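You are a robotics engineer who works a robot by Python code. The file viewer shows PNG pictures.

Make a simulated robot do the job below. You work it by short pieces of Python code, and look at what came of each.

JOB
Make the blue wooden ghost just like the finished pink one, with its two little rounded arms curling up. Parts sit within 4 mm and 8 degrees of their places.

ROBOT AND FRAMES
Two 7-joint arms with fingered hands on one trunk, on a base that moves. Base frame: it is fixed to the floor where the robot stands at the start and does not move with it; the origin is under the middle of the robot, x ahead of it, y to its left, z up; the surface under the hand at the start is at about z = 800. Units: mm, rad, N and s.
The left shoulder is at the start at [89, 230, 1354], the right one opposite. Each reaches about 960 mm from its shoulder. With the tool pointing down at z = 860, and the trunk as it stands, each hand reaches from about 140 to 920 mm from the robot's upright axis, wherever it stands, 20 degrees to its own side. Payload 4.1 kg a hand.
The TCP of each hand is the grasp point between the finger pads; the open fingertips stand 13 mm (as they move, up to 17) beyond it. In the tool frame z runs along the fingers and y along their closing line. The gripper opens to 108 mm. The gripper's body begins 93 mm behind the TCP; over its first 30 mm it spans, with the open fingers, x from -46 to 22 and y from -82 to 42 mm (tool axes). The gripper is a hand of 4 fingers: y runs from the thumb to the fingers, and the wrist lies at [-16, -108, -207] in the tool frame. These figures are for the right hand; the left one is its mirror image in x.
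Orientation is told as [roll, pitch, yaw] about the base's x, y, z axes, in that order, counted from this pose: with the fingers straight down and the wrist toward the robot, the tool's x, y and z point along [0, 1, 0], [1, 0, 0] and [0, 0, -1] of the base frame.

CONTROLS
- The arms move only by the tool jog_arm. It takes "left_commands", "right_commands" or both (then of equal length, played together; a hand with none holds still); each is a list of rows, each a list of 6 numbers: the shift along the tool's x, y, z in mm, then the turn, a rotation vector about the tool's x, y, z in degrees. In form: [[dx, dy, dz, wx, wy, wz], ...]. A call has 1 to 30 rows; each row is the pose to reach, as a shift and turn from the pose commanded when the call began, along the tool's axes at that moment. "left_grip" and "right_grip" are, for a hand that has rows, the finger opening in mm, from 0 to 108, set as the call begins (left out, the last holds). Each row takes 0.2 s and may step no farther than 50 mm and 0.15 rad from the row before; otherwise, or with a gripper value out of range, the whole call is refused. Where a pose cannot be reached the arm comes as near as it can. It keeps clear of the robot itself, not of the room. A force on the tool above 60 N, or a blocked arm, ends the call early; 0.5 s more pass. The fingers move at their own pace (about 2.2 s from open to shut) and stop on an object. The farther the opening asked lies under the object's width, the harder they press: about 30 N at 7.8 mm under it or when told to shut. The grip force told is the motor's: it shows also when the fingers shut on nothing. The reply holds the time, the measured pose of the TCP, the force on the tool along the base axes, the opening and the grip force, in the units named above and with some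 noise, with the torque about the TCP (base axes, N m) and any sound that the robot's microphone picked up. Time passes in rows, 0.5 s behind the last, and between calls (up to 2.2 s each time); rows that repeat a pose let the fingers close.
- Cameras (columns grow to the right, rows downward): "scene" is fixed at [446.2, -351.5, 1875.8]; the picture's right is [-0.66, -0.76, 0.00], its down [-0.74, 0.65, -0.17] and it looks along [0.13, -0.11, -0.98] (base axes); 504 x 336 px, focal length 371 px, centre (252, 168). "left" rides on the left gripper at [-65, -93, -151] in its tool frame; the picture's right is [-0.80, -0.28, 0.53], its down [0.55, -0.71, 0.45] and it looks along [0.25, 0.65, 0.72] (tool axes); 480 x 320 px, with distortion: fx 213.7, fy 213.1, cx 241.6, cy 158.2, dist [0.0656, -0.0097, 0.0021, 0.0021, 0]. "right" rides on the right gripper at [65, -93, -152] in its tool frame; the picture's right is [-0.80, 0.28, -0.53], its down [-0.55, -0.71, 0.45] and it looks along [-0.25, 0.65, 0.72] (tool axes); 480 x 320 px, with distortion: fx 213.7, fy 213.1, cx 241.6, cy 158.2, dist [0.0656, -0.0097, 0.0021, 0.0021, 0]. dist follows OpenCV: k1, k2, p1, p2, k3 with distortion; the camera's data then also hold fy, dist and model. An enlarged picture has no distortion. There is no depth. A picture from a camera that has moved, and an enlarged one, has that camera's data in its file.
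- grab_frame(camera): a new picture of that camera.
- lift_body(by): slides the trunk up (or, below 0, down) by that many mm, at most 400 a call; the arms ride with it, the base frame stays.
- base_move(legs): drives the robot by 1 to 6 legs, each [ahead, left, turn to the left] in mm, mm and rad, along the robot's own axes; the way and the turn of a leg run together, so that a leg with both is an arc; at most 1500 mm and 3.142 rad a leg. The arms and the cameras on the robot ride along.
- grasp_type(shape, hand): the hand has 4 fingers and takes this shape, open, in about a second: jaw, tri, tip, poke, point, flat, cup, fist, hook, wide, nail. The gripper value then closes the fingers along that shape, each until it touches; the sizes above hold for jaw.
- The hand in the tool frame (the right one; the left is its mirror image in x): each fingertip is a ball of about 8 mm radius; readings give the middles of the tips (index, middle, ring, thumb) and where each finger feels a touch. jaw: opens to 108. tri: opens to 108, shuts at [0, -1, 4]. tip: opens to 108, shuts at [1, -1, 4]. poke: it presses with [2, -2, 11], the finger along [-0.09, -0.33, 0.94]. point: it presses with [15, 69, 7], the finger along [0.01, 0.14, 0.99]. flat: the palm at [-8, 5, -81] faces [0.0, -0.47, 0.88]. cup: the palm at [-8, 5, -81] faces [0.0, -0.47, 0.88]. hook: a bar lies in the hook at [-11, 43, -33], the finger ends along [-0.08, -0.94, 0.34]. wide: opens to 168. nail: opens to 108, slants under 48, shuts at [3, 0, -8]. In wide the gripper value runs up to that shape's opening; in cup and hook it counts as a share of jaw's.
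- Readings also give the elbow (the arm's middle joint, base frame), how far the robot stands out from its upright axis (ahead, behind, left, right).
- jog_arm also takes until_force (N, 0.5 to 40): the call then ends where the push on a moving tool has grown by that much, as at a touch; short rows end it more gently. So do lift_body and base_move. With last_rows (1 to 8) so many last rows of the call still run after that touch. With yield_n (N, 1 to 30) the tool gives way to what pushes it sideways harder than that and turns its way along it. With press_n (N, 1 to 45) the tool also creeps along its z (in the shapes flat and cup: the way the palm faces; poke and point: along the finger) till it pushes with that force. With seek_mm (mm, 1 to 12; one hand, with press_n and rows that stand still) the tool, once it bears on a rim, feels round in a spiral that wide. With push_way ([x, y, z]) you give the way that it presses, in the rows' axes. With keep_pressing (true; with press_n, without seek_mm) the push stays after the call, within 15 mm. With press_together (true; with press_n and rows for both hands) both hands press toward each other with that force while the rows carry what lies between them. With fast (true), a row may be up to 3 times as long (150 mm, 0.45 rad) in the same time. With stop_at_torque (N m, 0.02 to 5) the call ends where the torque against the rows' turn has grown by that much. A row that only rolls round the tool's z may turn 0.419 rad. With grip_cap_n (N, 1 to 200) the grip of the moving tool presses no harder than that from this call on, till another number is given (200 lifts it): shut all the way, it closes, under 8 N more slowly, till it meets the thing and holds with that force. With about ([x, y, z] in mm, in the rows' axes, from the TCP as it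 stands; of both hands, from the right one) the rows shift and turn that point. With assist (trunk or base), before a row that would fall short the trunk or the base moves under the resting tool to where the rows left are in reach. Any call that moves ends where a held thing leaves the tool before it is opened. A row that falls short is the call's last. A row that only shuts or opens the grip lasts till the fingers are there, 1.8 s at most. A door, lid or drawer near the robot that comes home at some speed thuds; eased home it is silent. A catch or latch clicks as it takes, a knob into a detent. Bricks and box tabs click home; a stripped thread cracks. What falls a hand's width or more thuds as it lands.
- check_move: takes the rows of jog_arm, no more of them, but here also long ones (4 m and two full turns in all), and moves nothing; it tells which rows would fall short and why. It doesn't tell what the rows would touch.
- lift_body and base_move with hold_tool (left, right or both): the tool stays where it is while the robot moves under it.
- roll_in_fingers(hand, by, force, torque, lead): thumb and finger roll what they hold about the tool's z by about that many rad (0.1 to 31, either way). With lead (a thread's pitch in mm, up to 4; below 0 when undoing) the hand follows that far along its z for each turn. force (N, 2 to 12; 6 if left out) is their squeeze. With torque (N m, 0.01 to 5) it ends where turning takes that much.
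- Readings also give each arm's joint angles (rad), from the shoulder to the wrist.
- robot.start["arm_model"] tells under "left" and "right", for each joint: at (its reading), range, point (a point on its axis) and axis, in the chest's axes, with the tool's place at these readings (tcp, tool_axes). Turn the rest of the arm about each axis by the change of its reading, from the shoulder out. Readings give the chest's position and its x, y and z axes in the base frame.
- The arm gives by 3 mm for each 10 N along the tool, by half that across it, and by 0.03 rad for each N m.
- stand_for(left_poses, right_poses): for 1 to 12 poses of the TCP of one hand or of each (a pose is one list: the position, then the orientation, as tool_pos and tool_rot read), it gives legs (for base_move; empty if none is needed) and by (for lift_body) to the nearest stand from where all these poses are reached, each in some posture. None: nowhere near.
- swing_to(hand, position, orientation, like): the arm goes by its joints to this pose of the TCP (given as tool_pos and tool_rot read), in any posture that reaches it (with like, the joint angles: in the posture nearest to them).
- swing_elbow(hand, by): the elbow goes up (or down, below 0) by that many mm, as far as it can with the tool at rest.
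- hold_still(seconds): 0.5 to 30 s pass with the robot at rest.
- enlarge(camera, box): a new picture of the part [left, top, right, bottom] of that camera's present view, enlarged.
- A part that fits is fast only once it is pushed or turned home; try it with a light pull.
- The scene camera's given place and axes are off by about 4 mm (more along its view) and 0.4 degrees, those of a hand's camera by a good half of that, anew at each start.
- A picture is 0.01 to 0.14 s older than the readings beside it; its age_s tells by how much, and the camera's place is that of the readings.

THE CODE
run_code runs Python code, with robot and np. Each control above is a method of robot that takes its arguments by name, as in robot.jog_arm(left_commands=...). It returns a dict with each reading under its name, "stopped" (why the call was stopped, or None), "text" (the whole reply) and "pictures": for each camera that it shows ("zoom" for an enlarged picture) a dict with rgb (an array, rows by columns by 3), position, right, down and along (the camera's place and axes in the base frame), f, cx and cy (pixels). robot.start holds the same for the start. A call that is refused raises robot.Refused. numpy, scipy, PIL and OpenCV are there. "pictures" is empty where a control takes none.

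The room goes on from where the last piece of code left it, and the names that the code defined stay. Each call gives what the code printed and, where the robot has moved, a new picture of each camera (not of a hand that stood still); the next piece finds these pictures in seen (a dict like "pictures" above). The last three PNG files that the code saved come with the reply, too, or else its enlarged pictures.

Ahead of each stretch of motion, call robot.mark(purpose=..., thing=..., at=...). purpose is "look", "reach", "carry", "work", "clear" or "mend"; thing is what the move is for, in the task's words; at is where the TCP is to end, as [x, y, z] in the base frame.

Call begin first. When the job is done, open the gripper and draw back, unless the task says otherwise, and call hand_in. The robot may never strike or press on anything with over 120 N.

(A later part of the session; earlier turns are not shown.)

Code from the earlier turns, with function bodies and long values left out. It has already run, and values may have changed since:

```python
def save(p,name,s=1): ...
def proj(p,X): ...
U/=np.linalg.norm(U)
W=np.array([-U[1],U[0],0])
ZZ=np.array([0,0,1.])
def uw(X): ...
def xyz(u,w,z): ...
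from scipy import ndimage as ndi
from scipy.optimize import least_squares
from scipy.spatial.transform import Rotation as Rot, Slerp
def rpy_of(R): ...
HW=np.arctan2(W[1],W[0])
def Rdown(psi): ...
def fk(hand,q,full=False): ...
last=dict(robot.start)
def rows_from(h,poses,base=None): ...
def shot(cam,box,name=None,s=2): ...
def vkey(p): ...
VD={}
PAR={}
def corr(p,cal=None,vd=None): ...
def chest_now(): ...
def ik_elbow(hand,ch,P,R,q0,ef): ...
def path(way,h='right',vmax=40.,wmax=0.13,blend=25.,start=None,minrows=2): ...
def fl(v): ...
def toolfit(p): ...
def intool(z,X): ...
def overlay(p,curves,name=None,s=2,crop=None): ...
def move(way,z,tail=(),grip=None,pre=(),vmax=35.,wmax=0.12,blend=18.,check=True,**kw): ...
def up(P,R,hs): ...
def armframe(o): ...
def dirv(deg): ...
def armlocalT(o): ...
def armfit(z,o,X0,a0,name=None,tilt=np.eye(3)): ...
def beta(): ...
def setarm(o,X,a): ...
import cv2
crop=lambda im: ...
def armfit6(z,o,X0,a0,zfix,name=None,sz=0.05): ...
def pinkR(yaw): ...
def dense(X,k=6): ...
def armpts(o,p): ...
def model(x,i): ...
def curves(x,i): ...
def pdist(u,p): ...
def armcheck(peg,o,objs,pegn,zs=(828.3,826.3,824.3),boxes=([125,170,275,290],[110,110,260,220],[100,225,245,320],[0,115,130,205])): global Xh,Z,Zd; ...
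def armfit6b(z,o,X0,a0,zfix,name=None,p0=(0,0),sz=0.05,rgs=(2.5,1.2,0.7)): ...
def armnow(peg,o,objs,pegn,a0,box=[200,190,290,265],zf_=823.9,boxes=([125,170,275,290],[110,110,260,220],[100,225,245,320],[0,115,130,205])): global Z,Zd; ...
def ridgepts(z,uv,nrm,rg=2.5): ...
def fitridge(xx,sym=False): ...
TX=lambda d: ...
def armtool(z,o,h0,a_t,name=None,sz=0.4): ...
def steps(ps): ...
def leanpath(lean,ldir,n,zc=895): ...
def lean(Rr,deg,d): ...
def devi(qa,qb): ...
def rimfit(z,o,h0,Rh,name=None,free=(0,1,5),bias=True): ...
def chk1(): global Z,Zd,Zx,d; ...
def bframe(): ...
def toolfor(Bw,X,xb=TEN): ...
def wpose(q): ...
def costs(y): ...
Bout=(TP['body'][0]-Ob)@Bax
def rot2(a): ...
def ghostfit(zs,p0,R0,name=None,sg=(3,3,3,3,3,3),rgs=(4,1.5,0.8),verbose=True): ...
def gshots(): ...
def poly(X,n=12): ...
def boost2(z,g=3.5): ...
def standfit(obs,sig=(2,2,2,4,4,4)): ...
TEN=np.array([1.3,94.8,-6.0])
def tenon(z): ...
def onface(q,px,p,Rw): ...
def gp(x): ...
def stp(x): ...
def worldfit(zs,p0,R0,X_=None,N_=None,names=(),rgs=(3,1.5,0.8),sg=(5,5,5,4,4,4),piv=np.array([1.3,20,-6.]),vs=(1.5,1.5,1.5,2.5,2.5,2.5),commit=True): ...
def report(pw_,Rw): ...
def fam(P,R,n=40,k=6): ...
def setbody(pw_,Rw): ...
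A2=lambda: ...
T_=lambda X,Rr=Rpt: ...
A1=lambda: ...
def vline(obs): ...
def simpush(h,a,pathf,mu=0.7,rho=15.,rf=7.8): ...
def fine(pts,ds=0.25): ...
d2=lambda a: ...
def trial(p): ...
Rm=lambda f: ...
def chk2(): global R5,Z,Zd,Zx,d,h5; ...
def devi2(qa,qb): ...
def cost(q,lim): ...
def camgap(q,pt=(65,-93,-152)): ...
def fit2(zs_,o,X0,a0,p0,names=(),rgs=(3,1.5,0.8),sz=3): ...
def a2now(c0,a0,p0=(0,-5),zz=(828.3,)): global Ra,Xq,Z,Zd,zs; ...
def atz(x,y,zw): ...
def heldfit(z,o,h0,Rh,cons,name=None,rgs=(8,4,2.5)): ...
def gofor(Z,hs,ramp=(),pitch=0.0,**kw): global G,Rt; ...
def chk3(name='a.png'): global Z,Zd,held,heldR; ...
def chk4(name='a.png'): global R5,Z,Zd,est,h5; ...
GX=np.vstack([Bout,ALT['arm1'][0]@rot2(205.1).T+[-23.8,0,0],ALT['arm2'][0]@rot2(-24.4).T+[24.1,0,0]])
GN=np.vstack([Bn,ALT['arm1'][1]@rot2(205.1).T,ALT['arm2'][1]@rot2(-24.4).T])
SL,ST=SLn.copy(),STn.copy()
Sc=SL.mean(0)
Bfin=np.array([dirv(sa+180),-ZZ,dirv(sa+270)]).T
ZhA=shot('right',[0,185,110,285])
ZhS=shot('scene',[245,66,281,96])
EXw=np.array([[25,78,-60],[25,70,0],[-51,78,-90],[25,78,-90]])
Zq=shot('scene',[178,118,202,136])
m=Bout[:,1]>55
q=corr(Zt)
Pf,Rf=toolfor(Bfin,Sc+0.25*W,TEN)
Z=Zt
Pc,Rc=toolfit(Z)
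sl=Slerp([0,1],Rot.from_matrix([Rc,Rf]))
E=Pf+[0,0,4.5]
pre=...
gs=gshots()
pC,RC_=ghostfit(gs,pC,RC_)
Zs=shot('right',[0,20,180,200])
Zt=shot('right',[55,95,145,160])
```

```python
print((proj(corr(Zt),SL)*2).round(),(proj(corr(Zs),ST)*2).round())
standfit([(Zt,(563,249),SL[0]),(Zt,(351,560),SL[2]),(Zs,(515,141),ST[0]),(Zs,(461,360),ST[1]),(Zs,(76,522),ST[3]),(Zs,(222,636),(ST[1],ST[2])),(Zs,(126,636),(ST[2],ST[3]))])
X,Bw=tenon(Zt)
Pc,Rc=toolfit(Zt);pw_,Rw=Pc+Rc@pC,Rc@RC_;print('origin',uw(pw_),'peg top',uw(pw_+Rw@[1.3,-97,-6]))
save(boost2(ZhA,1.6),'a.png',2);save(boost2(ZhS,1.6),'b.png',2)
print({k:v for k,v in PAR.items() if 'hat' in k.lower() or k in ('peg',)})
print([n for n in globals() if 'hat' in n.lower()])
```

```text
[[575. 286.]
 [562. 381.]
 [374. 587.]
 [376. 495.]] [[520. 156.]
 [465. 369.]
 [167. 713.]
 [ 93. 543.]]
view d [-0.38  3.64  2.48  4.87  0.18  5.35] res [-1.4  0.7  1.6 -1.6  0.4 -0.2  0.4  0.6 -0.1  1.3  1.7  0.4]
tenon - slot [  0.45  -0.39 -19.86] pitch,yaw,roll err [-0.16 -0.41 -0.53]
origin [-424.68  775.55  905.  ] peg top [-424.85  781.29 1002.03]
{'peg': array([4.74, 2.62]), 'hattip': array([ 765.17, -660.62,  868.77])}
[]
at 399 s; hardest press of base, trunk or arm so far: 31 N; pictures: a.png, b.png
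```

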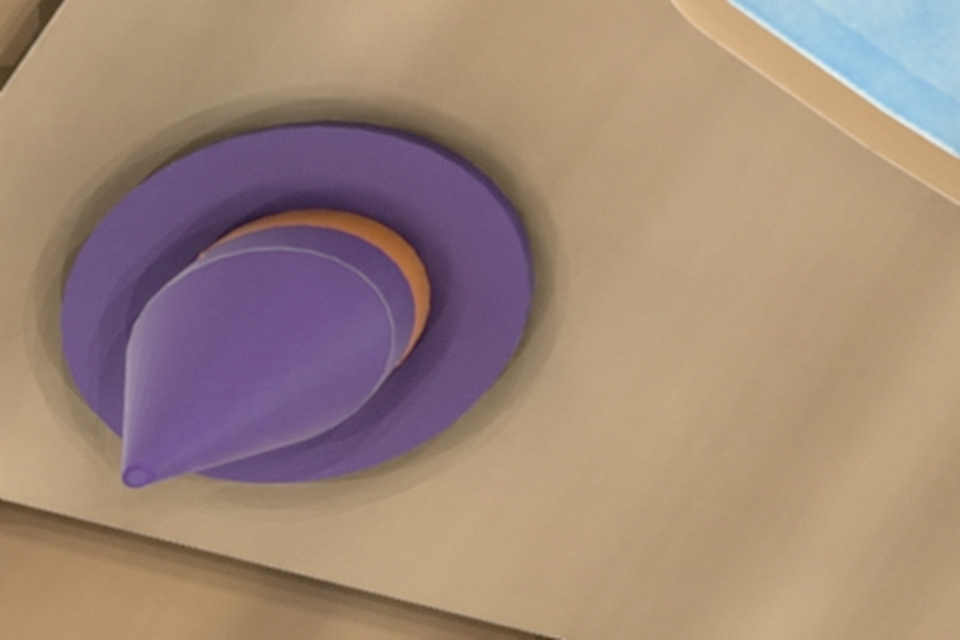

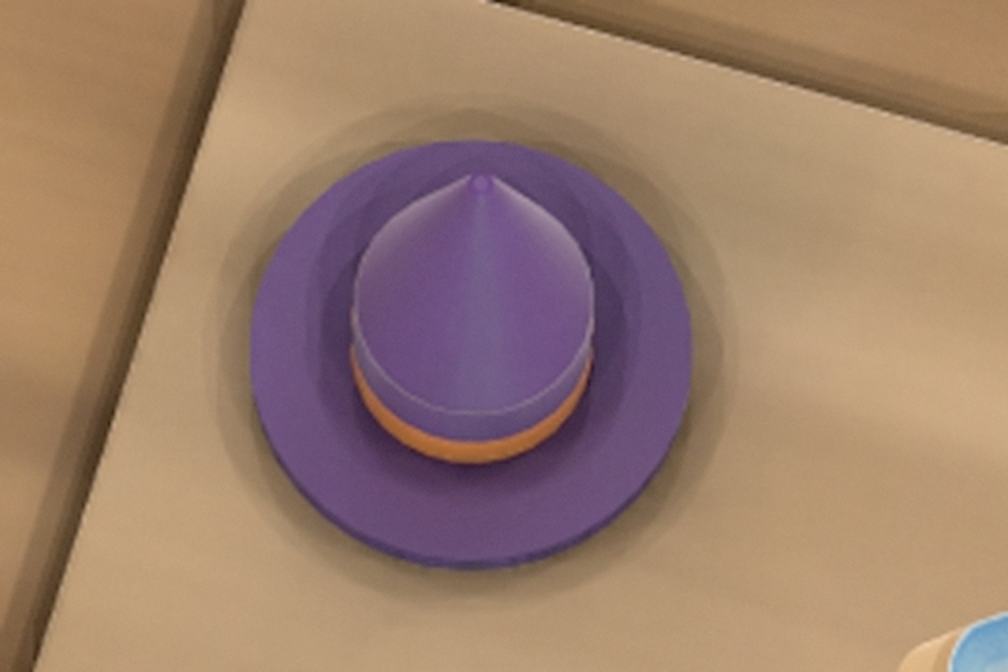

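```python
Pc,Rc=toolfit(Zt);bk=-Rc[:,2]
pre=[(Pc,Rc),(Pc+[0,0,0.3],Rc),(Pc+[0,0,1],Rc),(Pc+[0,0,3.5]+bk*1.5,Rc),(Pc+[0,0,9]+bk*7,Rc),(Pc+[0,0,16]+bk*18,Rc),(Pc+[0,0,22]+bk*32,Rc),(Pc+[0,0,26]+bk*44+4*U,Rc),(Pc+[0,0,28]+bk*50+9*U,Rc)]
robot.mark(purpose='clear',thing='blue ghost body',at=fl(pre[-1][0]))
r=move([],Zt,pre=pre,grip=100)
Zs=shot('right',[0,40,220,260]);Zg=shot('right',[60,120,260,320]);Zq=shot('scene',[162,98,208,138])
GX0,GN0=GX,GN
pw_,Rw=worldfit([Zs,Zg,Zq],pw_,Rw,names=('a.png','b.png','c.png'),vs=(4,4,4,6,6,6),sg=(0.5,0.5,0.5,2,2,2),piv=TEN);report(pw_,Rw)
```

```text
t 402.7 stopped: None
  right uwz [-419.62  721.53  978.5 ] rp [-88.01  -3.72] psi 88.2 F [ 0.19 -0.25 -0.3 ] M [ 0.02 -0.01  0.02] w 100.1 gf 0.0
   q [ 1.07  0.21 -1.6   1.53 -0.45 -1.8   0.38] elb [ -74.  734. 1047.]
  extra {"right joints allow a turn about the tool's z of": [1.571, -0.524], 'hardest press of base, trunk or arm so far': '31 N', 'stops so far': 2}
   cam-tool uwz [-419.55  720.86  978.42] rp [-88.08  -3.48] psi 88.09 tips [9.2, 57.4, 3.8] [-7.6, -57.3, 3.2]
worldfit n [285, 339, 267] med px 0.16 shift [ 0.29  0.02 -0.36] rot [-0.02  0.55  0.43] view [-2.4  2.2  1.2  1.   8.9  2. ]
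tenon - old slot [  0.17  -0.01 -19.88] pitch,yaw,roll [-0.18  0.15 -0.11]
at 403 s; hardest press of base, trunk or arm so far: 31 N; pictures: scene, right, a.png, b.png, c.png
```

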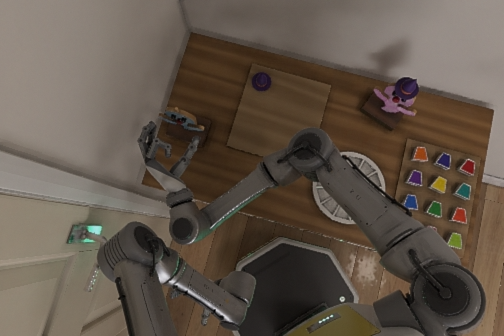

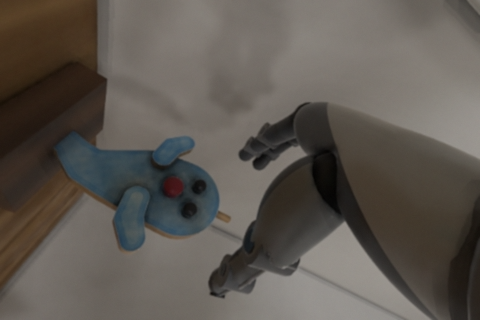

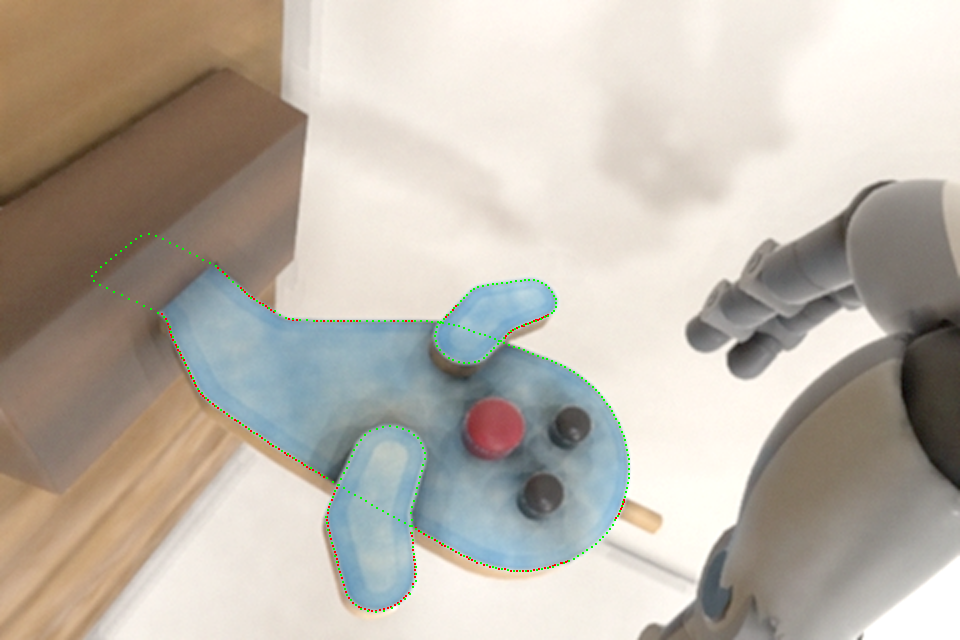

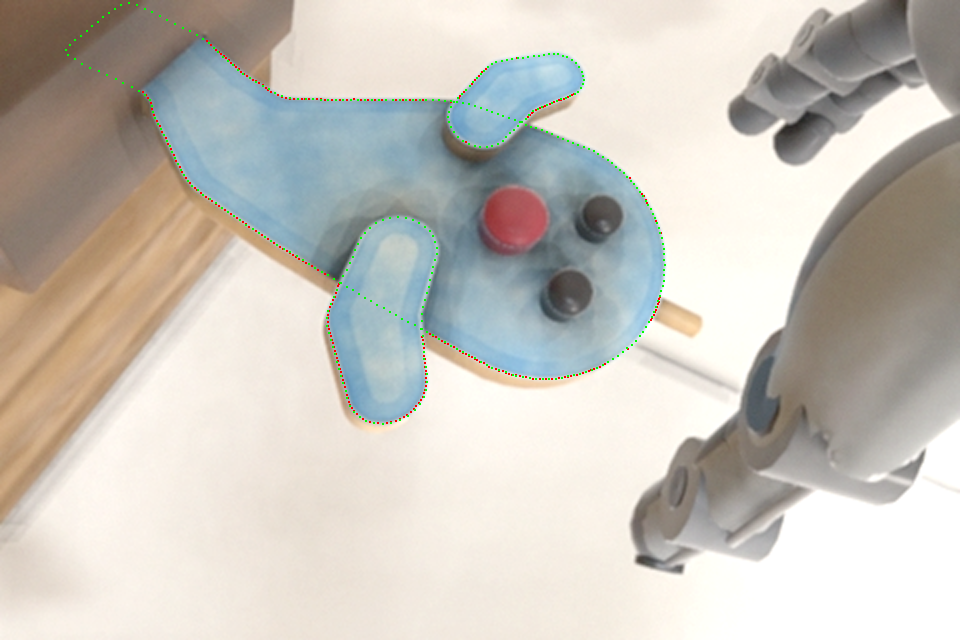

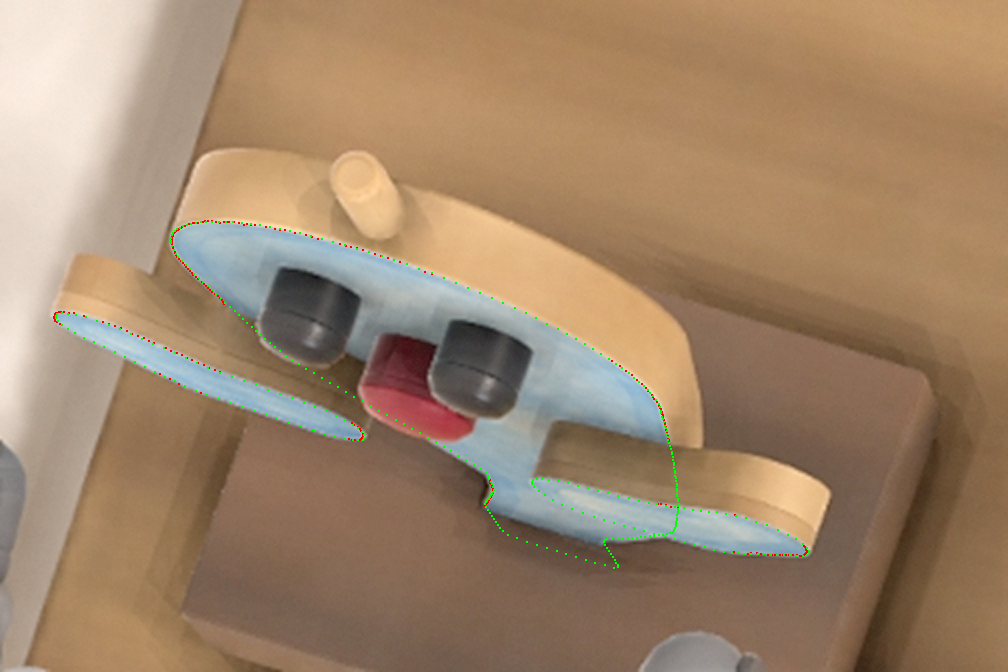

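```python
ZpH=shot('right',[205,203,241,229]);ZpS=shot('scene',[173,102,185,110])
def ring(c,ax,r,n=48):
    ax=np.asarray(ax,float);a=np.cross(ax,[0.3,0.5,0.1]);a/=np.linalg.norm(a);b=np.cross(ax,a);t=np.linspace(0,2*np.pi,n,endpoint=False)[:,None];return c+r*(np.cos(t)*a+np.sin(t)*b)
upv=-Rw[:,1];PT=pw_+Rw@[1.3,-97,-6]
for z,nm in ((ZpH,'a.png'),(ZpS,'b.png')):
    q=corr(z);overlay(boost2(z,1.3),[(proj(q,ring(PT,upv,3.0)),(255,0,0)),(proj(q,ring(PT-upv*1,upv,4)),(0,160,0)),(proj(q,ring(PT-upv*19,upv,4)),(0,0,255))],nm,2)
```

```text
at 403 s; hardest press of base, trunk or arm so far: 31 N; pictures: a.png, b.png
```

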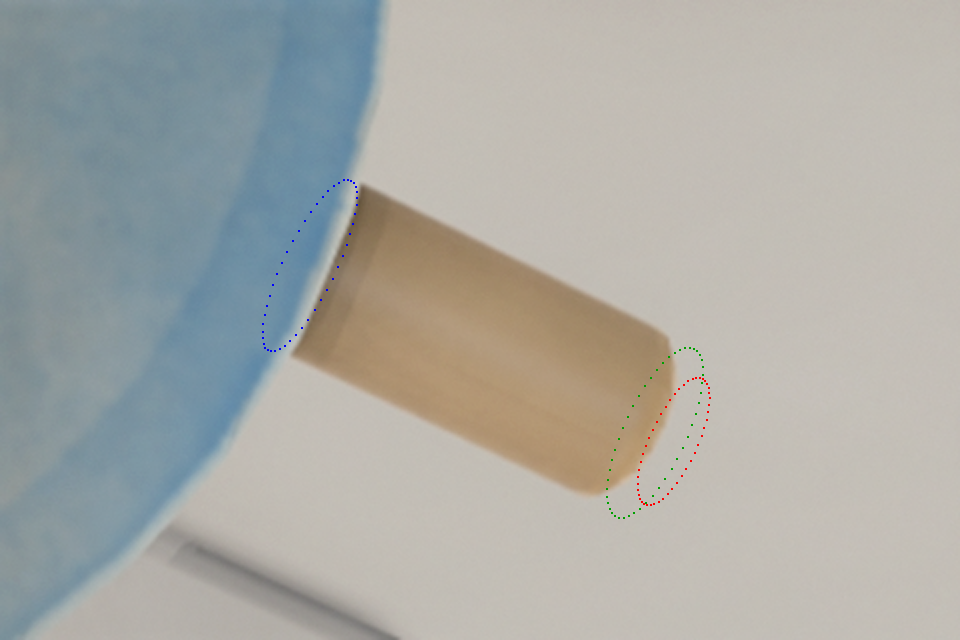

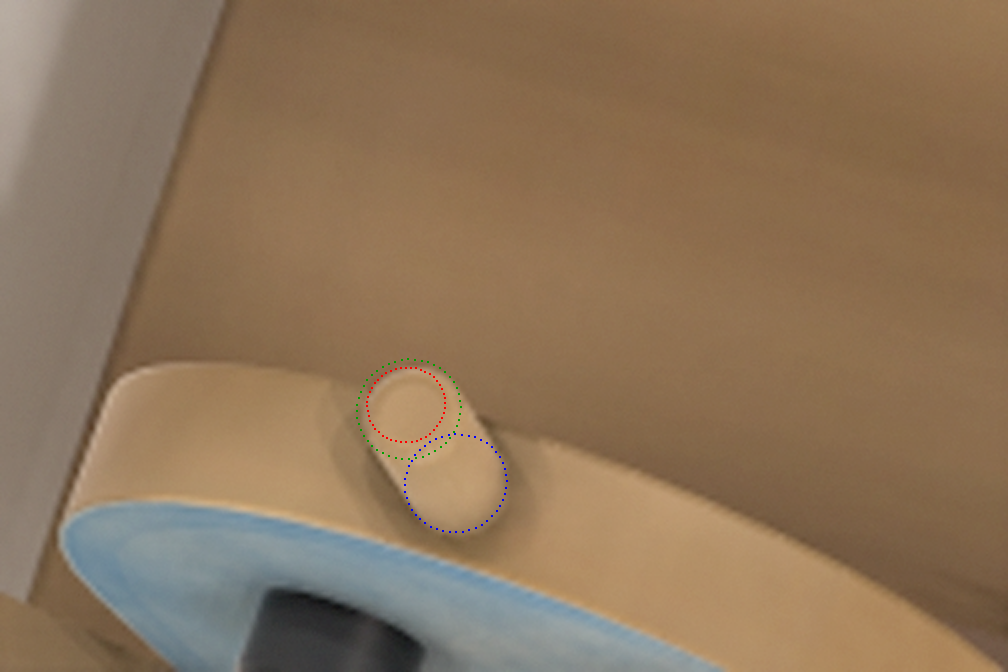

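```python
from scipy.spatial import ConvexHull
def hulldist(pts2,P2):
    h=ConvexHull(pts2);return (np.atleast_2d(P2)@h.equations[:,:2].T+h.equations[:,2]).max(1)
a=np.asarray(ZpH['rgb']).astype(float);d_=cv2.GaussianBlur(a[...,0]-a[...,2],(0,0),0.7);bg=np.median(d_[:40,400:]);fg=np.median(d_[170:200,250:290])
from skimage import measure as skm
except_=None
```

```text
Traceback (most recent call last):
  File "code289", line 5, in <module>
    from skimage import measure as skm
ModuleNotFoundError: No module named 'skimage'
at 403 s; hardest press of base, trunk or arm so far: 31 N; pictures: none, as the robot has not moved
```

```python
from scipy.spatial import ConvexHull
def hulldist(pts2,P2):
    h=ConvexHull(pts2);return (np.atleast_2d(P2)@h.equations[:,:2].T+h.equations[:,2]).max(1)
def subcont(f,lev,k=4):
    g=cv2.resize(f.astype(np.float32),None,fx=k,fy=k,interpolation=cv2.INTER_CUBIC);cs,_=cv2.findContours((g>lev).astype(np.uint8),cv2.RETR_EXTERNAL,cv2.CHAIN_APPROX_NONE)
    return (max(cs,key=cv2.contourArea)[:,0]+0.5)/k
a=np.asarray(ZpH['rgb']).astype(float);d_=cv2.GaussianBlur(a[...,0]-a[...,2],(0,0),0.7);bg=np.median(d_[:40,400:]);fg=np.median(d_[170:200,250:290])
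cH=subcont(d_,(bg+fg)/2)[::8];cH=cH[(cH-[200,150])@[0.9,0.43]>0]
cS=np.array([(360,418),(372,380),(410,364),(445,375),(461,400),(372,450),(490,445)])/2.
def pegpts(x,L=15): return np.vstack([ring(x[:3],upv,x[3]-x[4]),ring(x[:3]-upv*x[4],upv,x[3]),ring(x[:3]-upv*L,upv,x[3])])
f=lambda x:np.r_[hulldist(proj(corr(ZpH),pegpts(x,19)),cH)/1.0*0.3,hulldist(proj(corr(ZpS),pegpts(x)),cS)/0.7,(proj(corr(ZpS),x[None,:3])[0]-np.array([409,411])/2.)/1.0]
s=least_squares(f,np.r_[PT,4,1.2],loss='soft_l1');PEG=s.x;print('peg top',uw(PEG[:3]),'r, chamfer',PEG[3:],'in body',(PEG[:3]-pw_)@Rw,'rms',s.fun.std())
PEGB=(PEG[:3]-pw_)@Rw
# hat
def purple(z): a=np.asarray(z['rgb']).astype(float)+4;return cv2.GaussianBlur(np.log(a[...,2]/a[...,1]),(0,0),0.7)
def hatpts(c,ax,m): return np.vstack([ring(c,ax,m[0],96),ring(c+ax*m[1],ax,m[0],96)])
cs_={}
for nm,z in (('A',ZhA),('S',ZhS)):
    p_=purple(z);cs_[nm]=subcont(p_,(np.percentile(p_,30)+np.percentile(p_,90))/2)[::12]
cA=cs_['A'];cA=cA[~((cA[:,0]<105)&(cA[:,1]>205))]
rA=np.array([(134,325),(165,282),(215,256),(280,248),(340,262),(385,300),(394,335)])/2.;rS=np.array([(357,300),(370,358),(412,400),(474,413),(535,398),(578,355),(593,300)])/2.
oA=np.array([(232,230),(310,209),(380,225),(431,295)])/2.
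def f(x):
    c=np.r_[x[:2],810.4];m=x[2:8];qa_=corr(ZhA,vd={vkey(ZhA):np.r_[x[8:11],0,0,0]});qs=corr(ZhS)
    return np.r_[hulldist(proj(qa_,hatpts(c,ZZ,m)),cA)*0.3,hulldist(proj(qs,hatpts(c,ZZ,m)),cs_['S'])*0.3,hulldist(proj(qa_,ring(c+ZZ*m[3],ZZ,m[2])),rA),hulldist(proj(qs,ring(c+ZZ*m[3],ZZ,m[2])),rS),proj(qa_,(c+ZZ*m[4])[None])[0]-np.array([138,476])/2.,proj(qs,(c+ZZ*m[4])[None])[0]-np.array([481,184])/2.,m[5],x[8:11]/4]
s=least_squares(f,np.r_[PAR['hattip'][:2],30,3,16,20,58,0,0,0,0],loss='soft_l1');HC=np.r_[s.x[:2],810.4];HM=s.x[2:7];print('hat',uw(HC),'brim r,h, crown r,h, tip',HM,'view',s.x[8:],s.fun.std())
for z,nm,q in ((ZhA,'a.png',corr(ZhA,vd={vkey(ZhA):np.r_[s.x[8:11],0,0,0]})),(ZhS,'b.png',corr(ZhS))):
    overlay(boost2(z,1.5),[(proj(q,np.vstack([hatpts(HC,ZZ,HM),ring(HC+ZZ*HM[3],ZZ,HM[2]),ring(HC+ZZ*HM[1],ZZ,HM[2]),ring(HC+ZZ*HM[4],ZZ,1.4,12)])),(0,255,0))],nm,2)
```

```text
peg top [-426.79  781.82 1000.23] r, chamfer [3.95 0.83] in body [  1.53 -95.21  -6.15] rms 0.1952709703911752
hat [-255.47  978.92  810.4 ] brim r,h, crown r,h, tip [29.91  3.63 15.98 19.84 57.29] view [-1.12 -2.11  0.16] 0.17092419157488234
at 403 s; hardest press of base, trunk or arm so far: 31 N; pictures: a.png, b.png
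```

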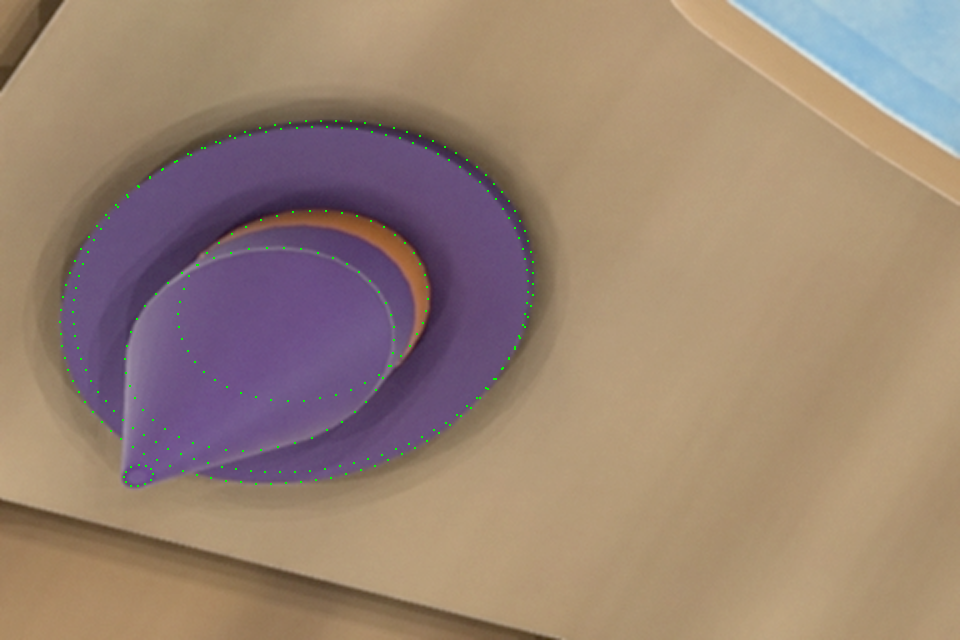

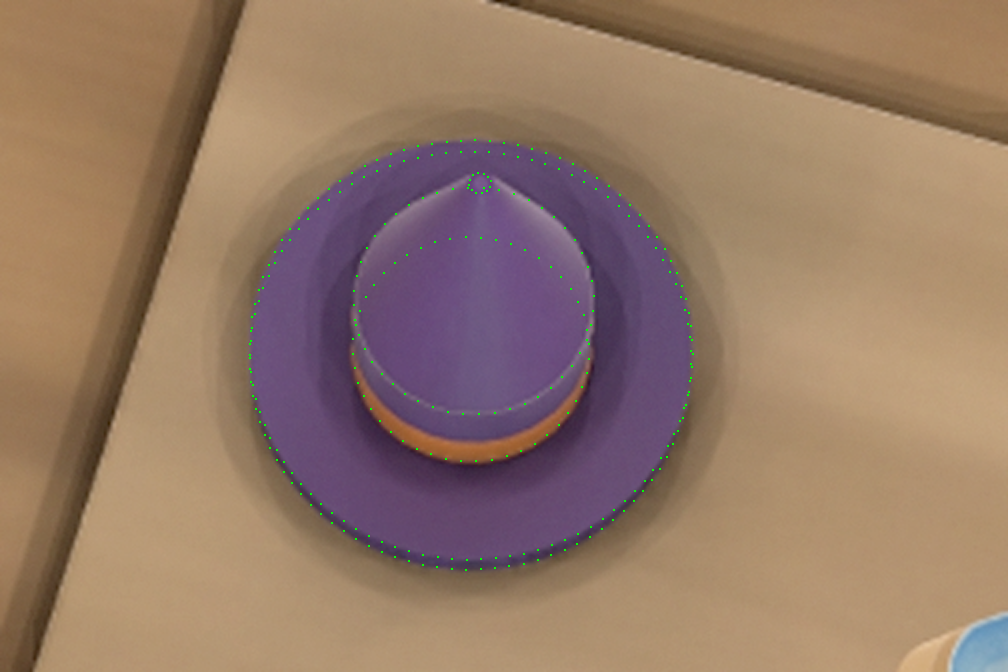

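```python
Pc,Rc=toolfit(Zs);ch=chest_now();qn=np.array(last['right_joint angles'])
Gh=HC+[0,0,19.0];Gt=PEG[:3]+[0,0,19.0]
def hatway(psi):
    Rh=Rdown(psi);sl=Slerp([0,1],Rot.from_matrix([Rc,Rh]));S=lambda f:sl(f).as_matrix()
    return [(xyz(-330,715,985),S(0.15)),(xyz(-255,770,965),S(0.5)),(xyz(-245,900,930),S(0.92)),(Gh+[0,0,62],Rh),(Gh+[0,0,45],Rh)],Rh
for psi in (40,55,70,85,100):
    way,Rh=hatway(psi);ps=path(way,'right',40,0.13,25,start=(Pc,Rc))
    full=ps[::2]+[ps[-1],(Gh,Rh),(Gh+[0,0,120],Rh),(xyz(-340,880,1040),Rh),(Gt+[0,0,25],Rh),(Gt-[0,0,20],Rh),(Gt+[0,0,55],Rh)]
    c=robot.check_move(right_commands=rows_from('right',full,(Pc,Rc)));print(psi,len(ps),c['text'].split('\n')[0][:300])
    q0=np.array([1.89,0.73,-2.05,1.78,1.08,-0.57,1.39]);q_,e=ik_elbow('right',ch,Gt,Rh,q0,lambda el,q:(q-q0)*1.0);print('    ',q_.round(2),uw(fk('right',q_,True)[2][3]@ch[1].T+ch[0]).round())
```

```text
40 17 every row is in reach
     [ 1.92  0.6  -2.04  1.79  1.1  -0.94  1.93] [ -56.  791. 1393.]
55 17 every row is in reach
     [ 1.89  0.67 -2.02  1.8   1.02 -0.78  1.71] [ -35.  810. 1386.]
70 17 every row is in reach
     [ 1.87  0.71 -2.03  1.79  1.03 -0.59  1.44] [ -21.  819. 1384.]
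85 17 every row is in reach
     [ 1.91  0.71 -2.1   1.75  1.2  -0.37  1.1 ] [ -20.  815. 1396.]
100 17 every row is in reach
     [ 1.74  0.76 -1.8   1.68  1.58 -0.5   0.38] [  -2.  842. 1348.]
at 403 s; hardest press of base, trunk or arm so far: 31 N; pictures: scene
```

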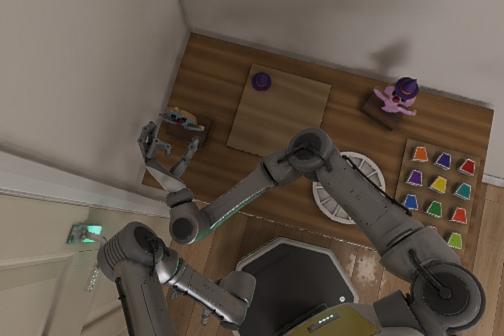

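```python
way,Rh=hatway(55);ps=path(way,'right',36,0.13,25,start=(Pc,Rc))
HPn=np.array([[10,65,12],[-10,65,12],[-7,-65,12],[25,78,-50],[-51,78,-50],[-51,-70,-90],[25,-70,-60],[65,-93,-152],[88,-93,-152]])
def boxd(X): X=uw(X);return np.linalg.norm(np.maximum(0,np.maximum([-495,760,800]-X,X-[-358,790,1002])),axis=1).min()
print([round(boxd(p_+HPn@r_.T)) for p_,r_ in ps]);q_=qn.copy()
for p_,r_ in ps[::3]:
    q_,e=ik_elbow('right',ch,p_,r_,q_,lambda el,q:(q-q_)*1.0);print(uw(p_).round(),q_.round(2),uw(fk('right',q_,True)[2][3]@ch[1].T+ch[0]).round())
if min(boxd(p_+HPn@r_.T) for p_,r_ in ps)>20:
    robot.mark(purpose='reach',thing='hat',at=fl(Gh))
    r=move([],Zs,pre=ps,grip=50)
    Z=shot('right',[130,130,310,310],'a.png');Zq=shot('scene',[162,98,208,138]);ZpS=shot('scene',[173,102,185,110],'b.png')
```

```text
[23, 23, 23, 15, 0, 8, 26, 17, 18, 32, 62, 95, 128, 146, 145, 147, 145]
[-410.  722.  980.] [ 1.06  0.23 -1.59  1.57 -0.46 -1.81  0.39] [ -68.  742. 1046.]
[-322.  722.  982.] [ 0.92  0.35 -1.45  1.92 -0.45 -1.96  0.4 ] [  -9.  765. 1014.]
[-269.  759.  969.] [ 0.76  0.47 -1.2   2.12 -0.29 -1.91  0.51] [ 61. 781. 989.]
[-251.  824.  951.] [ 0.63  0.57 -0.86  2.15  0.02 -1.73  0.59] [120. 789. 979.]
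[-246.  900.  929.] [ 0.57  0.62 -0.55  1.99  0.39 -1.53  0.58] [149. 795. 981.]
[-255.  979.  883.] [ 0.6   0.62 -0.46  1.67  0.56 -1.31  0.47] [142. 802. 990.]
at 403 s; hardest press of base, trunk or arm so far: 31 N; pictures: none, as the robot has not moved
```

```python
Rh=Rdown(55);sl=Slerp([0,1],Rot.from_matrix([Rc,Rh]));S=lambda f:sl(f).as_matrix()
way=[(xyz(-320,705,985),S(0.08)),(xyz(-235,725,975),S(0.35)),(xyz(-222,830,950),S(0.75)),(xyz(-240,930,915),S(0.97)),(Gh+[0,0,62],Rh),(Gh+[0,0,45],Rh)]
ps=path(way,'right',36,0.13,25,start=(Pc,Rc));dd=[round(boxd(p_+HPn@r_.T)) for p_,r_ in ps];print(dd)
if min(dd)>20:
    robot.mark(purpose='reach',thing='hat',at=fl(Gh))
    r=move([],Zs,pre=ps,grip=50)
    Z=shot('right',[130,130,310,310],'a.png');Zq=shot('scene',[162,98,208,138]);ZpS=shot('scene',[173,102,185,110],'b.png')
```

```text
[24, 28, 33, 34, 27, 33, 50, 61, 51, 43, 45, 52, 71, 100, 135, 153, 148, 147, 145]
t 407.1 stopped: None
  right uwz [-250.08  978.37  872.8 ] rp [0.11 0.46] psi 54.2 F [-1.17  1.65 -0.7 ] M [-0.02  0.    0.02] w 50.1 gf 0.0
   q [ 0.54  0.28 -0.1   1.64  0.3  -1.48  0.13] elb [ 73. 726. 930.]
  extra {"right joints allow a turn about the tool's z of": [2.443, -1.92], 'hardest press of base, trunk or arm so far': '31 N', 'stops so far': 2}
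   cam-tool uwz [-250.11  978.17  873.1 ] rp [0.01 0.49] psi 54.40 tips [8.8, 33.5, 4.9] [-3.9, -33.5, 3.1]
at 407 s; hardest press of base, trunk or arm so far: 31 N; pictures: scene, right, a.png, b.png
```

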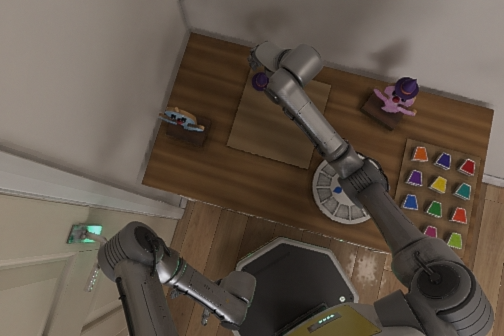

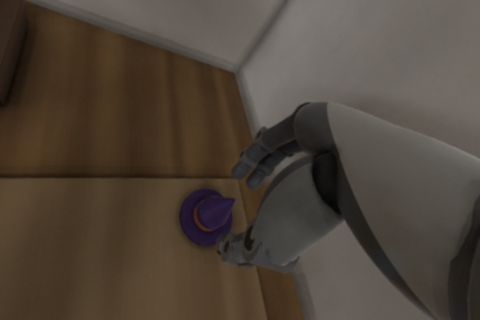

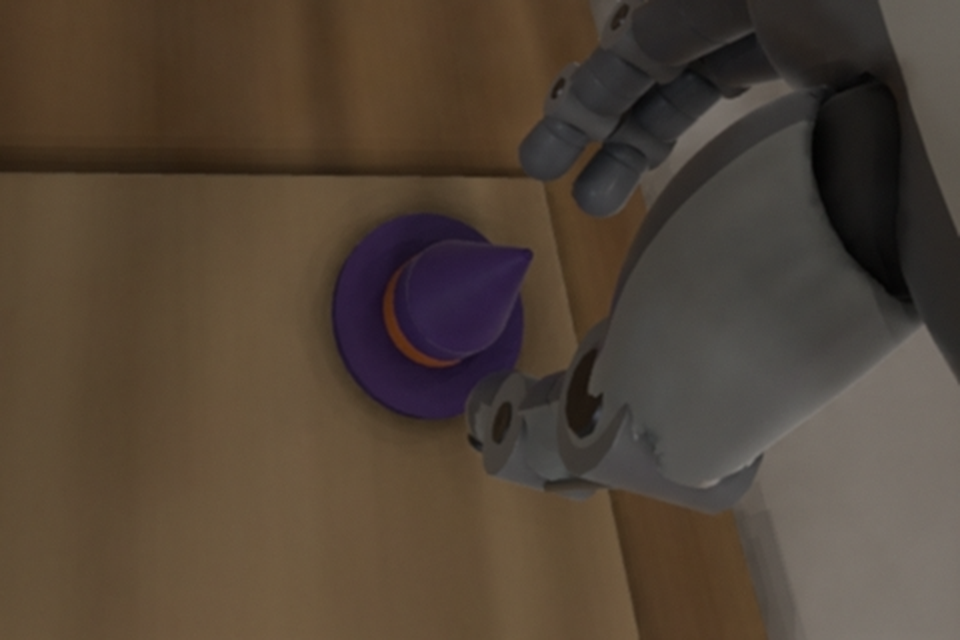

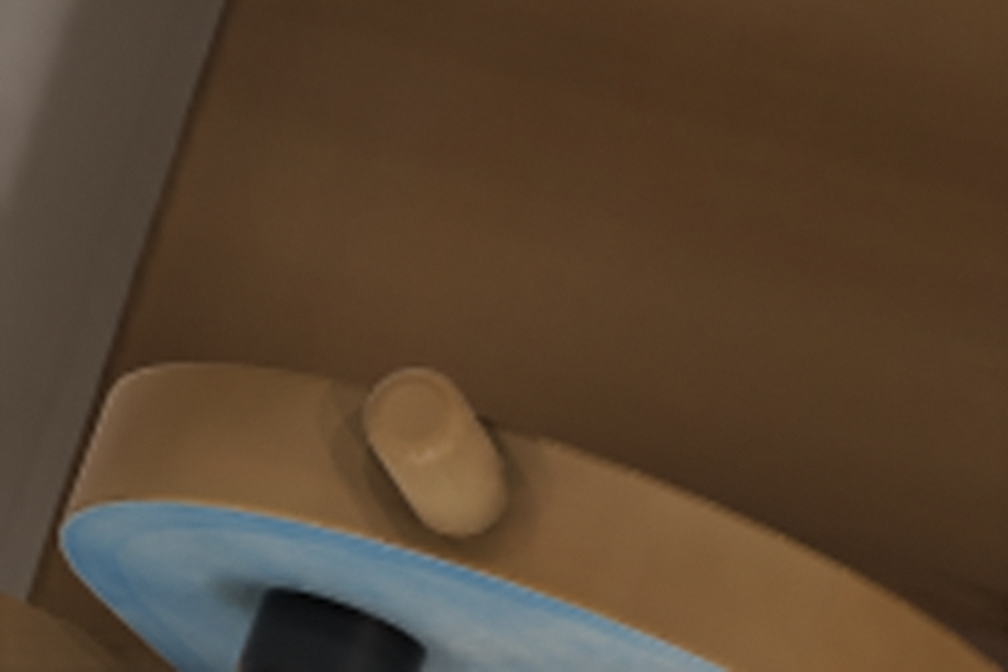

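```python
ch=chest_now();qn=np.array(last['right_joint angles'])
q_,e=ik_elbow('right',ch,Gh,Rh,qn,lambda el,q:(q-qn)*1.0);print(q_.round(2),uw(fk('right',q_,True)[2][3]@ch[1].T+ch[0]).round(),uw(fk('right',qn,True)[2][3]@ch[1].T+ch[0]).round())
def hatfit(z,c0,ax0,name=None,sg=(5,5,5,0.05,0.05),rgs=(6,3,1.5)):
    """hat pose (bottom centre, axis) in the tool frame from brim outline, cone outline and ridge"""
    q=corr(z);P,R=toolfit(z);x=np.zeros(6);pf=purple(z);a=np.asarray(z['rgb']).astype(np.float32)
    def tf(x): ax=ax0+[x[3],x[4],0];return c0+x[:3],ax/np.linalg.norm(ax)
    def parts(x):
        c,ax=tf(x);c=P+R@c;ax=R@ax
        return proj(q,np.vstack([ring(c,ax,HM[0],120),ring(c+ax*HM[1],ax,HM[0],120)])),proj(q,np.vstack([ring(c+ax*HM[3],ax,HM[2],72),ring(c+ax*HM[4],ax,1.5,24)])),proj(q,ring(c+ax*HM[3],ax,HM[2],72))
    for rg in rgs:
        b,cn,rd=parts(x);obs=[]
        for k,(S_,other) in enumerate(((b,cn),(cn,b))):
            h=ConvexHull(S_);V=S_[h.vertices];V=np.vstack([np.linspace(V[i],V[(i+1)%len(V)],max(1,int(np.linalg.norm(V[i]-V[(i+1)%len(V)])/4)),endpoint=False) for i in range(len(V))])
            N=h.equations[(V@h.equations[:,:2].T+h.equations[:,2]).argmax(1),:2];keep=hulldist(other,V)>rg+3;V,N=V[keep],N[keep]
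            t=np.arange(-rg-3,rg+3.01,0.25);Sx=V[:,None]+t[None,:,None]*N[:,None];v=ndi.map_coordinates(pf,[Sx[...,1]-.5,Sx[...,0]-.5],order=1,mode='nearest')
            lin=np.stack([ndi.map_coordinates(a[...,c_],[Sx[...,1]-.5,Sx[...,0]-.5],order=1,mode='nearest') for c_ in range(3)],-1);pts=[]
            for i in range(len(V)):
                if v[i,:6].mean()<0.25 or v[i,-6:].mean()>0.12 or not(3<V[i,0]<a.shape[1]-3 and 3<V[i,1]<a.shape[0]-3): continue
                j=np.argmin(np.gradient(ndi.gaussian_filter1d(v[i],2))[10:-10])+10;ci,co=lin[i,j-10:j-7].mean(0),lin[i,j+8:j+11].mean(0)
                w=(lin[i,j-8:j+9]-ci)@(co-ci)/((co-ci)@(co-ci));pts.append(V[i]+N[i]*(t[j-8]-0.125+0.25*np.clip(1-w,0,1).sum()))
            obs.append(np.array(pts).reshape(-1,2))
        def f(x):
            b,cn,rd=parts(x);return np.r_[(hulldist(b,obs[0])-x[5])/0.5,(hulldist(cn,obs[1])-x[5])/0.5 if len(obs[1]) else [],x[:5]/sg,x[5]/0.1]
        s=least_squares(f,x,loss='cauchy',f_scale=1 if rg<2 else 4);x=s.x
    c,ax=tf(x);print('hat n',[len(o) for o in obs],'med px %.2f'%(np.median(abs(s.fun))*.5),'in tool',c.round(2),'axis',ax.round(3),'bias %.2f'%x[5])
    if name: b,cn,rd=parts(x);overlay(boost2(z,1.8),[(np.vstack(obs),(255,0,0)),(np.vstack([b[::3],cn[::2]]),(0,255,0))],name,2)
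    return c,ax
Zd=shot('right',[170,175,260,255]);Pc,Rc=toolfit(Zd);print(intool(Zd,HC))
hc,hax=hatfit(Zd,intool(Zd,HC),Rc.T@ZZ,'a.png',sg=(5,5,3,0.003,0.003))
```

```text
[ 0.51  0.27 -0.12  1.54  0.29 -1.35  0.1 ] [ 79. 714. 925.] [ 75. 724. 933.]
[ 2.51  5.33 62.66]
hat n [97, 24] med px 0.17 in tool [ 2.48  4.28 62.49] axis [ 0.   -0.01 -1.  ] bias -0.03
at 407 s; hardest press of base, trunk or arm so far: 31 N; pictures: a.png
```

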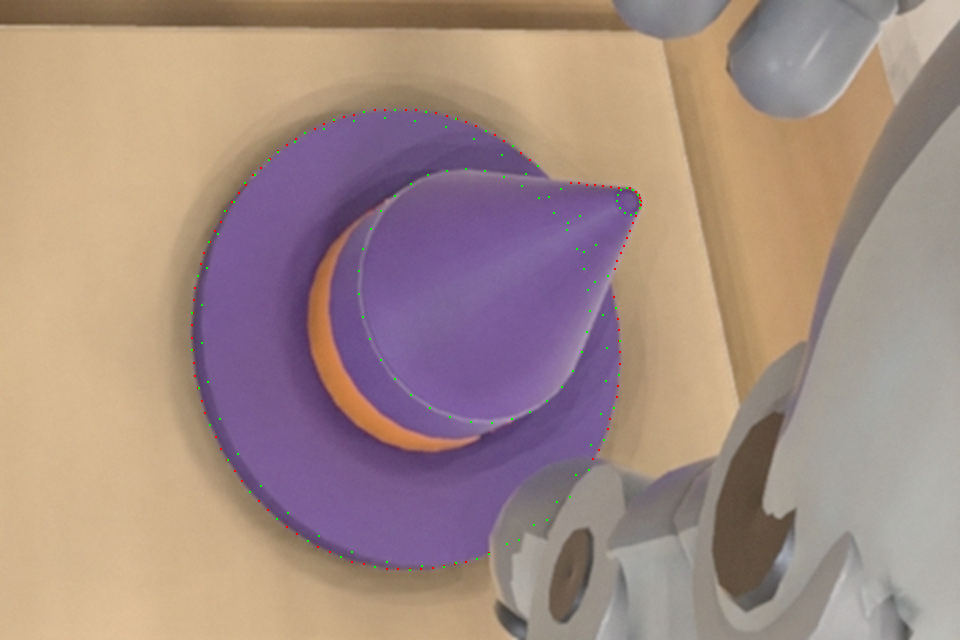

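```python
Xh=Pc+Rc@hc;Rh=Rdown(54.5);Gh=Xh-Rh@np.array([-0.7,0.3,18.8])
pre=[(Pc+(Gh-Pc)*[a_,a_,b_],Rh) for a_,b_ in ((0.3,0.07),(0.75,0.24),(1,0.46),(1,0.68),(1,0.85),(1,0.95),(1,1))]
r=move([],Zd,pre=pre,check=False)
Zd=shot('right',[185,150,295,260]);Pc,Rc=toolfit(Zd)
hc,hax=hatfit(Zd,np.array([-0.7,0.3,18.8]),Rc.T@ZZ,'a.png',sg=(5,5,3,0.003,0.003))
```

```text
t 408.6 stopped: None
  right uwz [-256.65  975.01  827.7 ] rp [ 0.29 -0.17] psi 54.8 F [-0.7  -0.49  0.3 ] M [ 0.01 -0.01  0.  ] w 50.1 gf 0.1
   q [ 0.5   0.26 -0.12  1.56  0.28 -1.35  0.12] elb [ 82. 709. 923.]
  extra {"right joints allow a turn about the tool's z of": [2.269, -1.745], 'hardest press of base, trunk or arm so far': '31 N', 'stops so far': 2}
   cam-tool uwz [-256.33  974.9   827.5 ] rp [ 0.07 -0.11] psi 54.90 tips [8.8, 33.5, 4.9] [-3.9, -33.5, 3.1]
hat n [34, 13] med px 0.26 in tool [-3.35  1.57 18.96] axis [ 0.06 -0.03 -1.  ] bias -1.06
at 409 s; hardest press of base, trunk or arm so far: 31 N; pictures: scene, right, a.png
```

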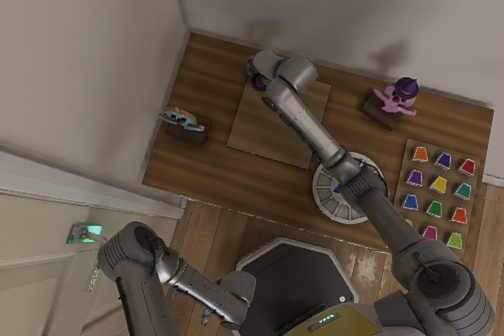

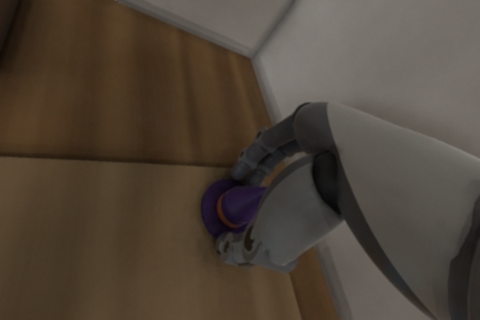

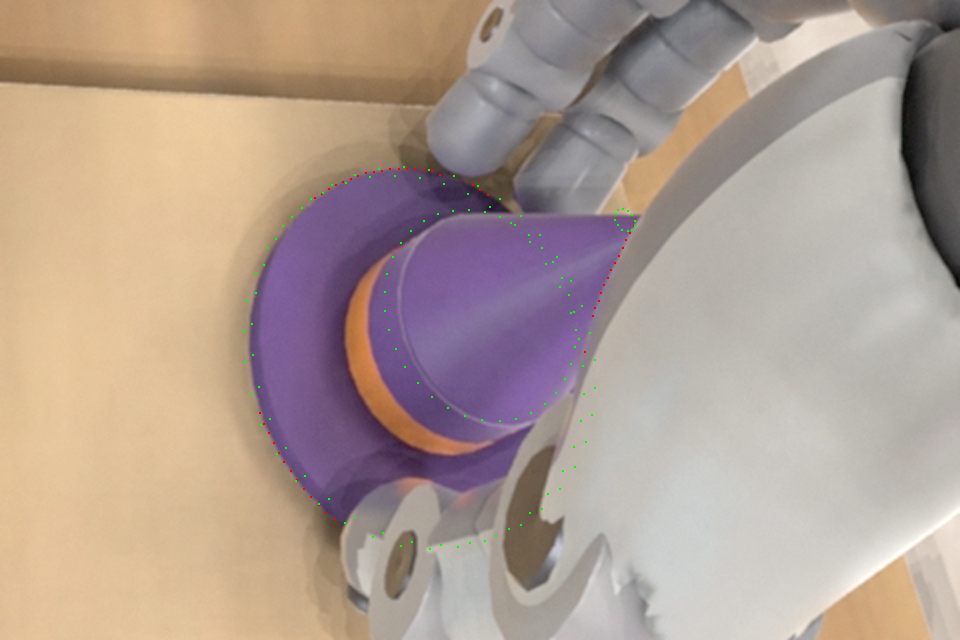

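```python
def colouredge(a,V,N,rg,test):
    t=np.arange(-rg-3,rg+3.01,0.25);Sx=V[:,None]+t[None,:,None]*N[:,None]
    lin=np.stack([ndi.map_coordinates(a[...,c_],[Sx[...,1]-.5,Sx[...,0]-.5],order=1,mode='nearest') for c_ in range(3)],-1);out=[]
    for i in range(len(V)):
        if not(4<V[i,0]<a.shape[1]-4 and 4<V[i,1]<a.shape[0]-4): continue
        ch_=np.log((lin[i,:,2]+4)/(lin[i,:,1]+4));j=np.argmax(abs(np.gradient(ndi.gaussian_filter1d(ch_,2.5)))[11:-11])+11
        ci,co=lin[i,j-11:j-7].mean(0),lin[i,j+8:j+12].mean(0)
        if not test(np.log((ci[2]+4)/(ci[1]+4)),np.log((co[2]+4)/(co[1]+4))): continue
        w=(lin[i,j-8:j+9]-ci)@(co-ci)/((co-ci)@(co-ci));out.append(V[i]+N[i]*(t[j-8]-0.125+0.25*np.clip(1-w,0,1).sum()))
    return np.array(out).reshape(-1,2)
def hullsamp(S_,step=4):
    h=ConvexHull(S_);V=S_[h.vertices];V=np.vstack([np.linspace(V[i],V[(i+1)%len(V)],max(1,int(round(np.linalg.norm(V[i]-V[(i+1)%len(V)])/step))),endpoint=False) for i in range(len(V))])
    return V,h.equations[(V@h.equations[:,:2].T+h.equations[:,2]).argmax(1),:2]
BAND=[16.2,3.6,10.5]
def hatfit(z,c0,ax0,name=None,sg=(5,5,5,0.05,0.05),rgs=(7,3,1.5),okf=lambda p:np.ones(len(p),bool),calib=False):
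    q=corr(z);P,R=toolfit(z);x=np.zeros(8);a=np.asarray(z['rgb']).astype(np.float32);a=cv2.GaussianBlur(a,(0,0),0.5)
    def tf(x): ax=ax0+[x[3],x[4],0];return c0+x[:3],ax/np.linalg.norm(ax)
    def parts(x):
        c,ax=tf(x);c=P+R@c;ax=R@ax
        return [proj(q,S_) for S_ in (np.vstack([ring(c,ax,HM[0],150),ring(c+ax*HM[1],ax,HM[0],150)]),np.vstack([ring(c+ax*HM[3],ax,HM[2],90),ring(c+ax*HM[4],ax,1.5,24)]),ring(c+ax*HM[3],ax,HM[2],90),ring(c+ax*BAND[1],ax,BAND[0]+x[6],90),ring(c+ax*(BAND[2]+x[7]),ax,BAND[0]+x[6],90))]
    for rg in rgs:
        pp=parts(x);c,ax=tf(x);upd_=proj(q,(P+R@(c+ax*20))[None])[0]-proj(q,(P+R@c)[None])[0];upd_/=np.linalg.norm(upd_);obs=[]
        for k in range(5):
            V,N=hullsamp(pp[k]);m=okf(V)
            if k==0: m&=hulldist(pp[1],V)>rg+4
            if k==1: m&=(hulldist(pp[0],V)>rg+4)&(hulldist(pp[2],V)>3)
            if k>=2: m&=N@upd_<-0.35
            V,N=V[m],N[m]
            if k==2: p_,ok=ridgepts(z,V,N,rg);obs.append(p_[ok])
            else: obs.append(colouredge(a,V,N,rg,(lambda i,o:i>0.2 and o<i-0.15) if k<2 else (lambda i,o:o-i>0.3) if k==3 else (lambda i,o:i-o>0.3)))
        def f(x):
            pp=parts(x);e=np.concatenate([(hulldist(pp[k],obs[k])-(x[5] if k<2 else 0))/0.4 for k in range(5) if len(obs[k])]);sc=1 if rg<2 else 4
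            return np.r_[np.sign(e)*sc*np.sqrt(np.log1p((e/sc)**2)),x[:5]/sg,x[5]/0.05,x[6:]/(2 if calib else 0.005)]
        s=least_squares(f,x);x=s.x
    c,ax=tf(x);print('hat n',[len(o) for o in obs],'med px %.2f'%(np.median(abs(s.fun))*.4),'in tool',c.round(2),'axis',(ax*1000).round(),'bias %.2f'%x[5],x[6:].round(2))
    if calib: BAND[0]+=x[6];BAND[2]+=x[7]
    if name: pp=parts(x);overlay(boost2(z,1.8),[(np.vstack(obs),(255,0,0)),(np.vstack([p_[::4] for p_ in pp]),(0,255,0))],name,2)
    return c,ax
zA=dict(ZhA);VD[vkey(ZhA)]=np.array([-1.12,-2.11,0.16,0,0,0]);P_,R_=toolfit(zA)
hatfit(zA,intool(zA,HC),R_.T@ZZ,'b.png',sg=(2,2,2,0.002,0.002),calib=True,rgs=(5,3,1.5))
hand_ok=lambda p:~((p[:,0]>165)&(p[:,1]>232))&~(p[:,0]+0.45*(p[:,1]-107)>308)&~((p[:,1]<100)&(p[:,0]>208))
hc,hax=hatfit(Zd,np.array([-2.5,-0.5,18.0]),Rc.T@ZZ,'a.png',sg=(5,5,3,0.003,0.003),okf=hand_ok)
```

```text
hat n [140, 15, 32, 35, 34] med px 0.18 in tool [127.78 -51.34 159.14] axis [-145. -556. -818.] bias 0.01 [-0.08  0.14]
hat n [62, 11, 27, 35, 34] med px 0.14 in tool [-3.26  0.08 17.05] axis [   -1.     3. -1000.] bias 0.01 [-0.  0.]
at 409 s; hardest press of base, trunk or arm so far: 31 N; pictures: b.png, a.png
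```

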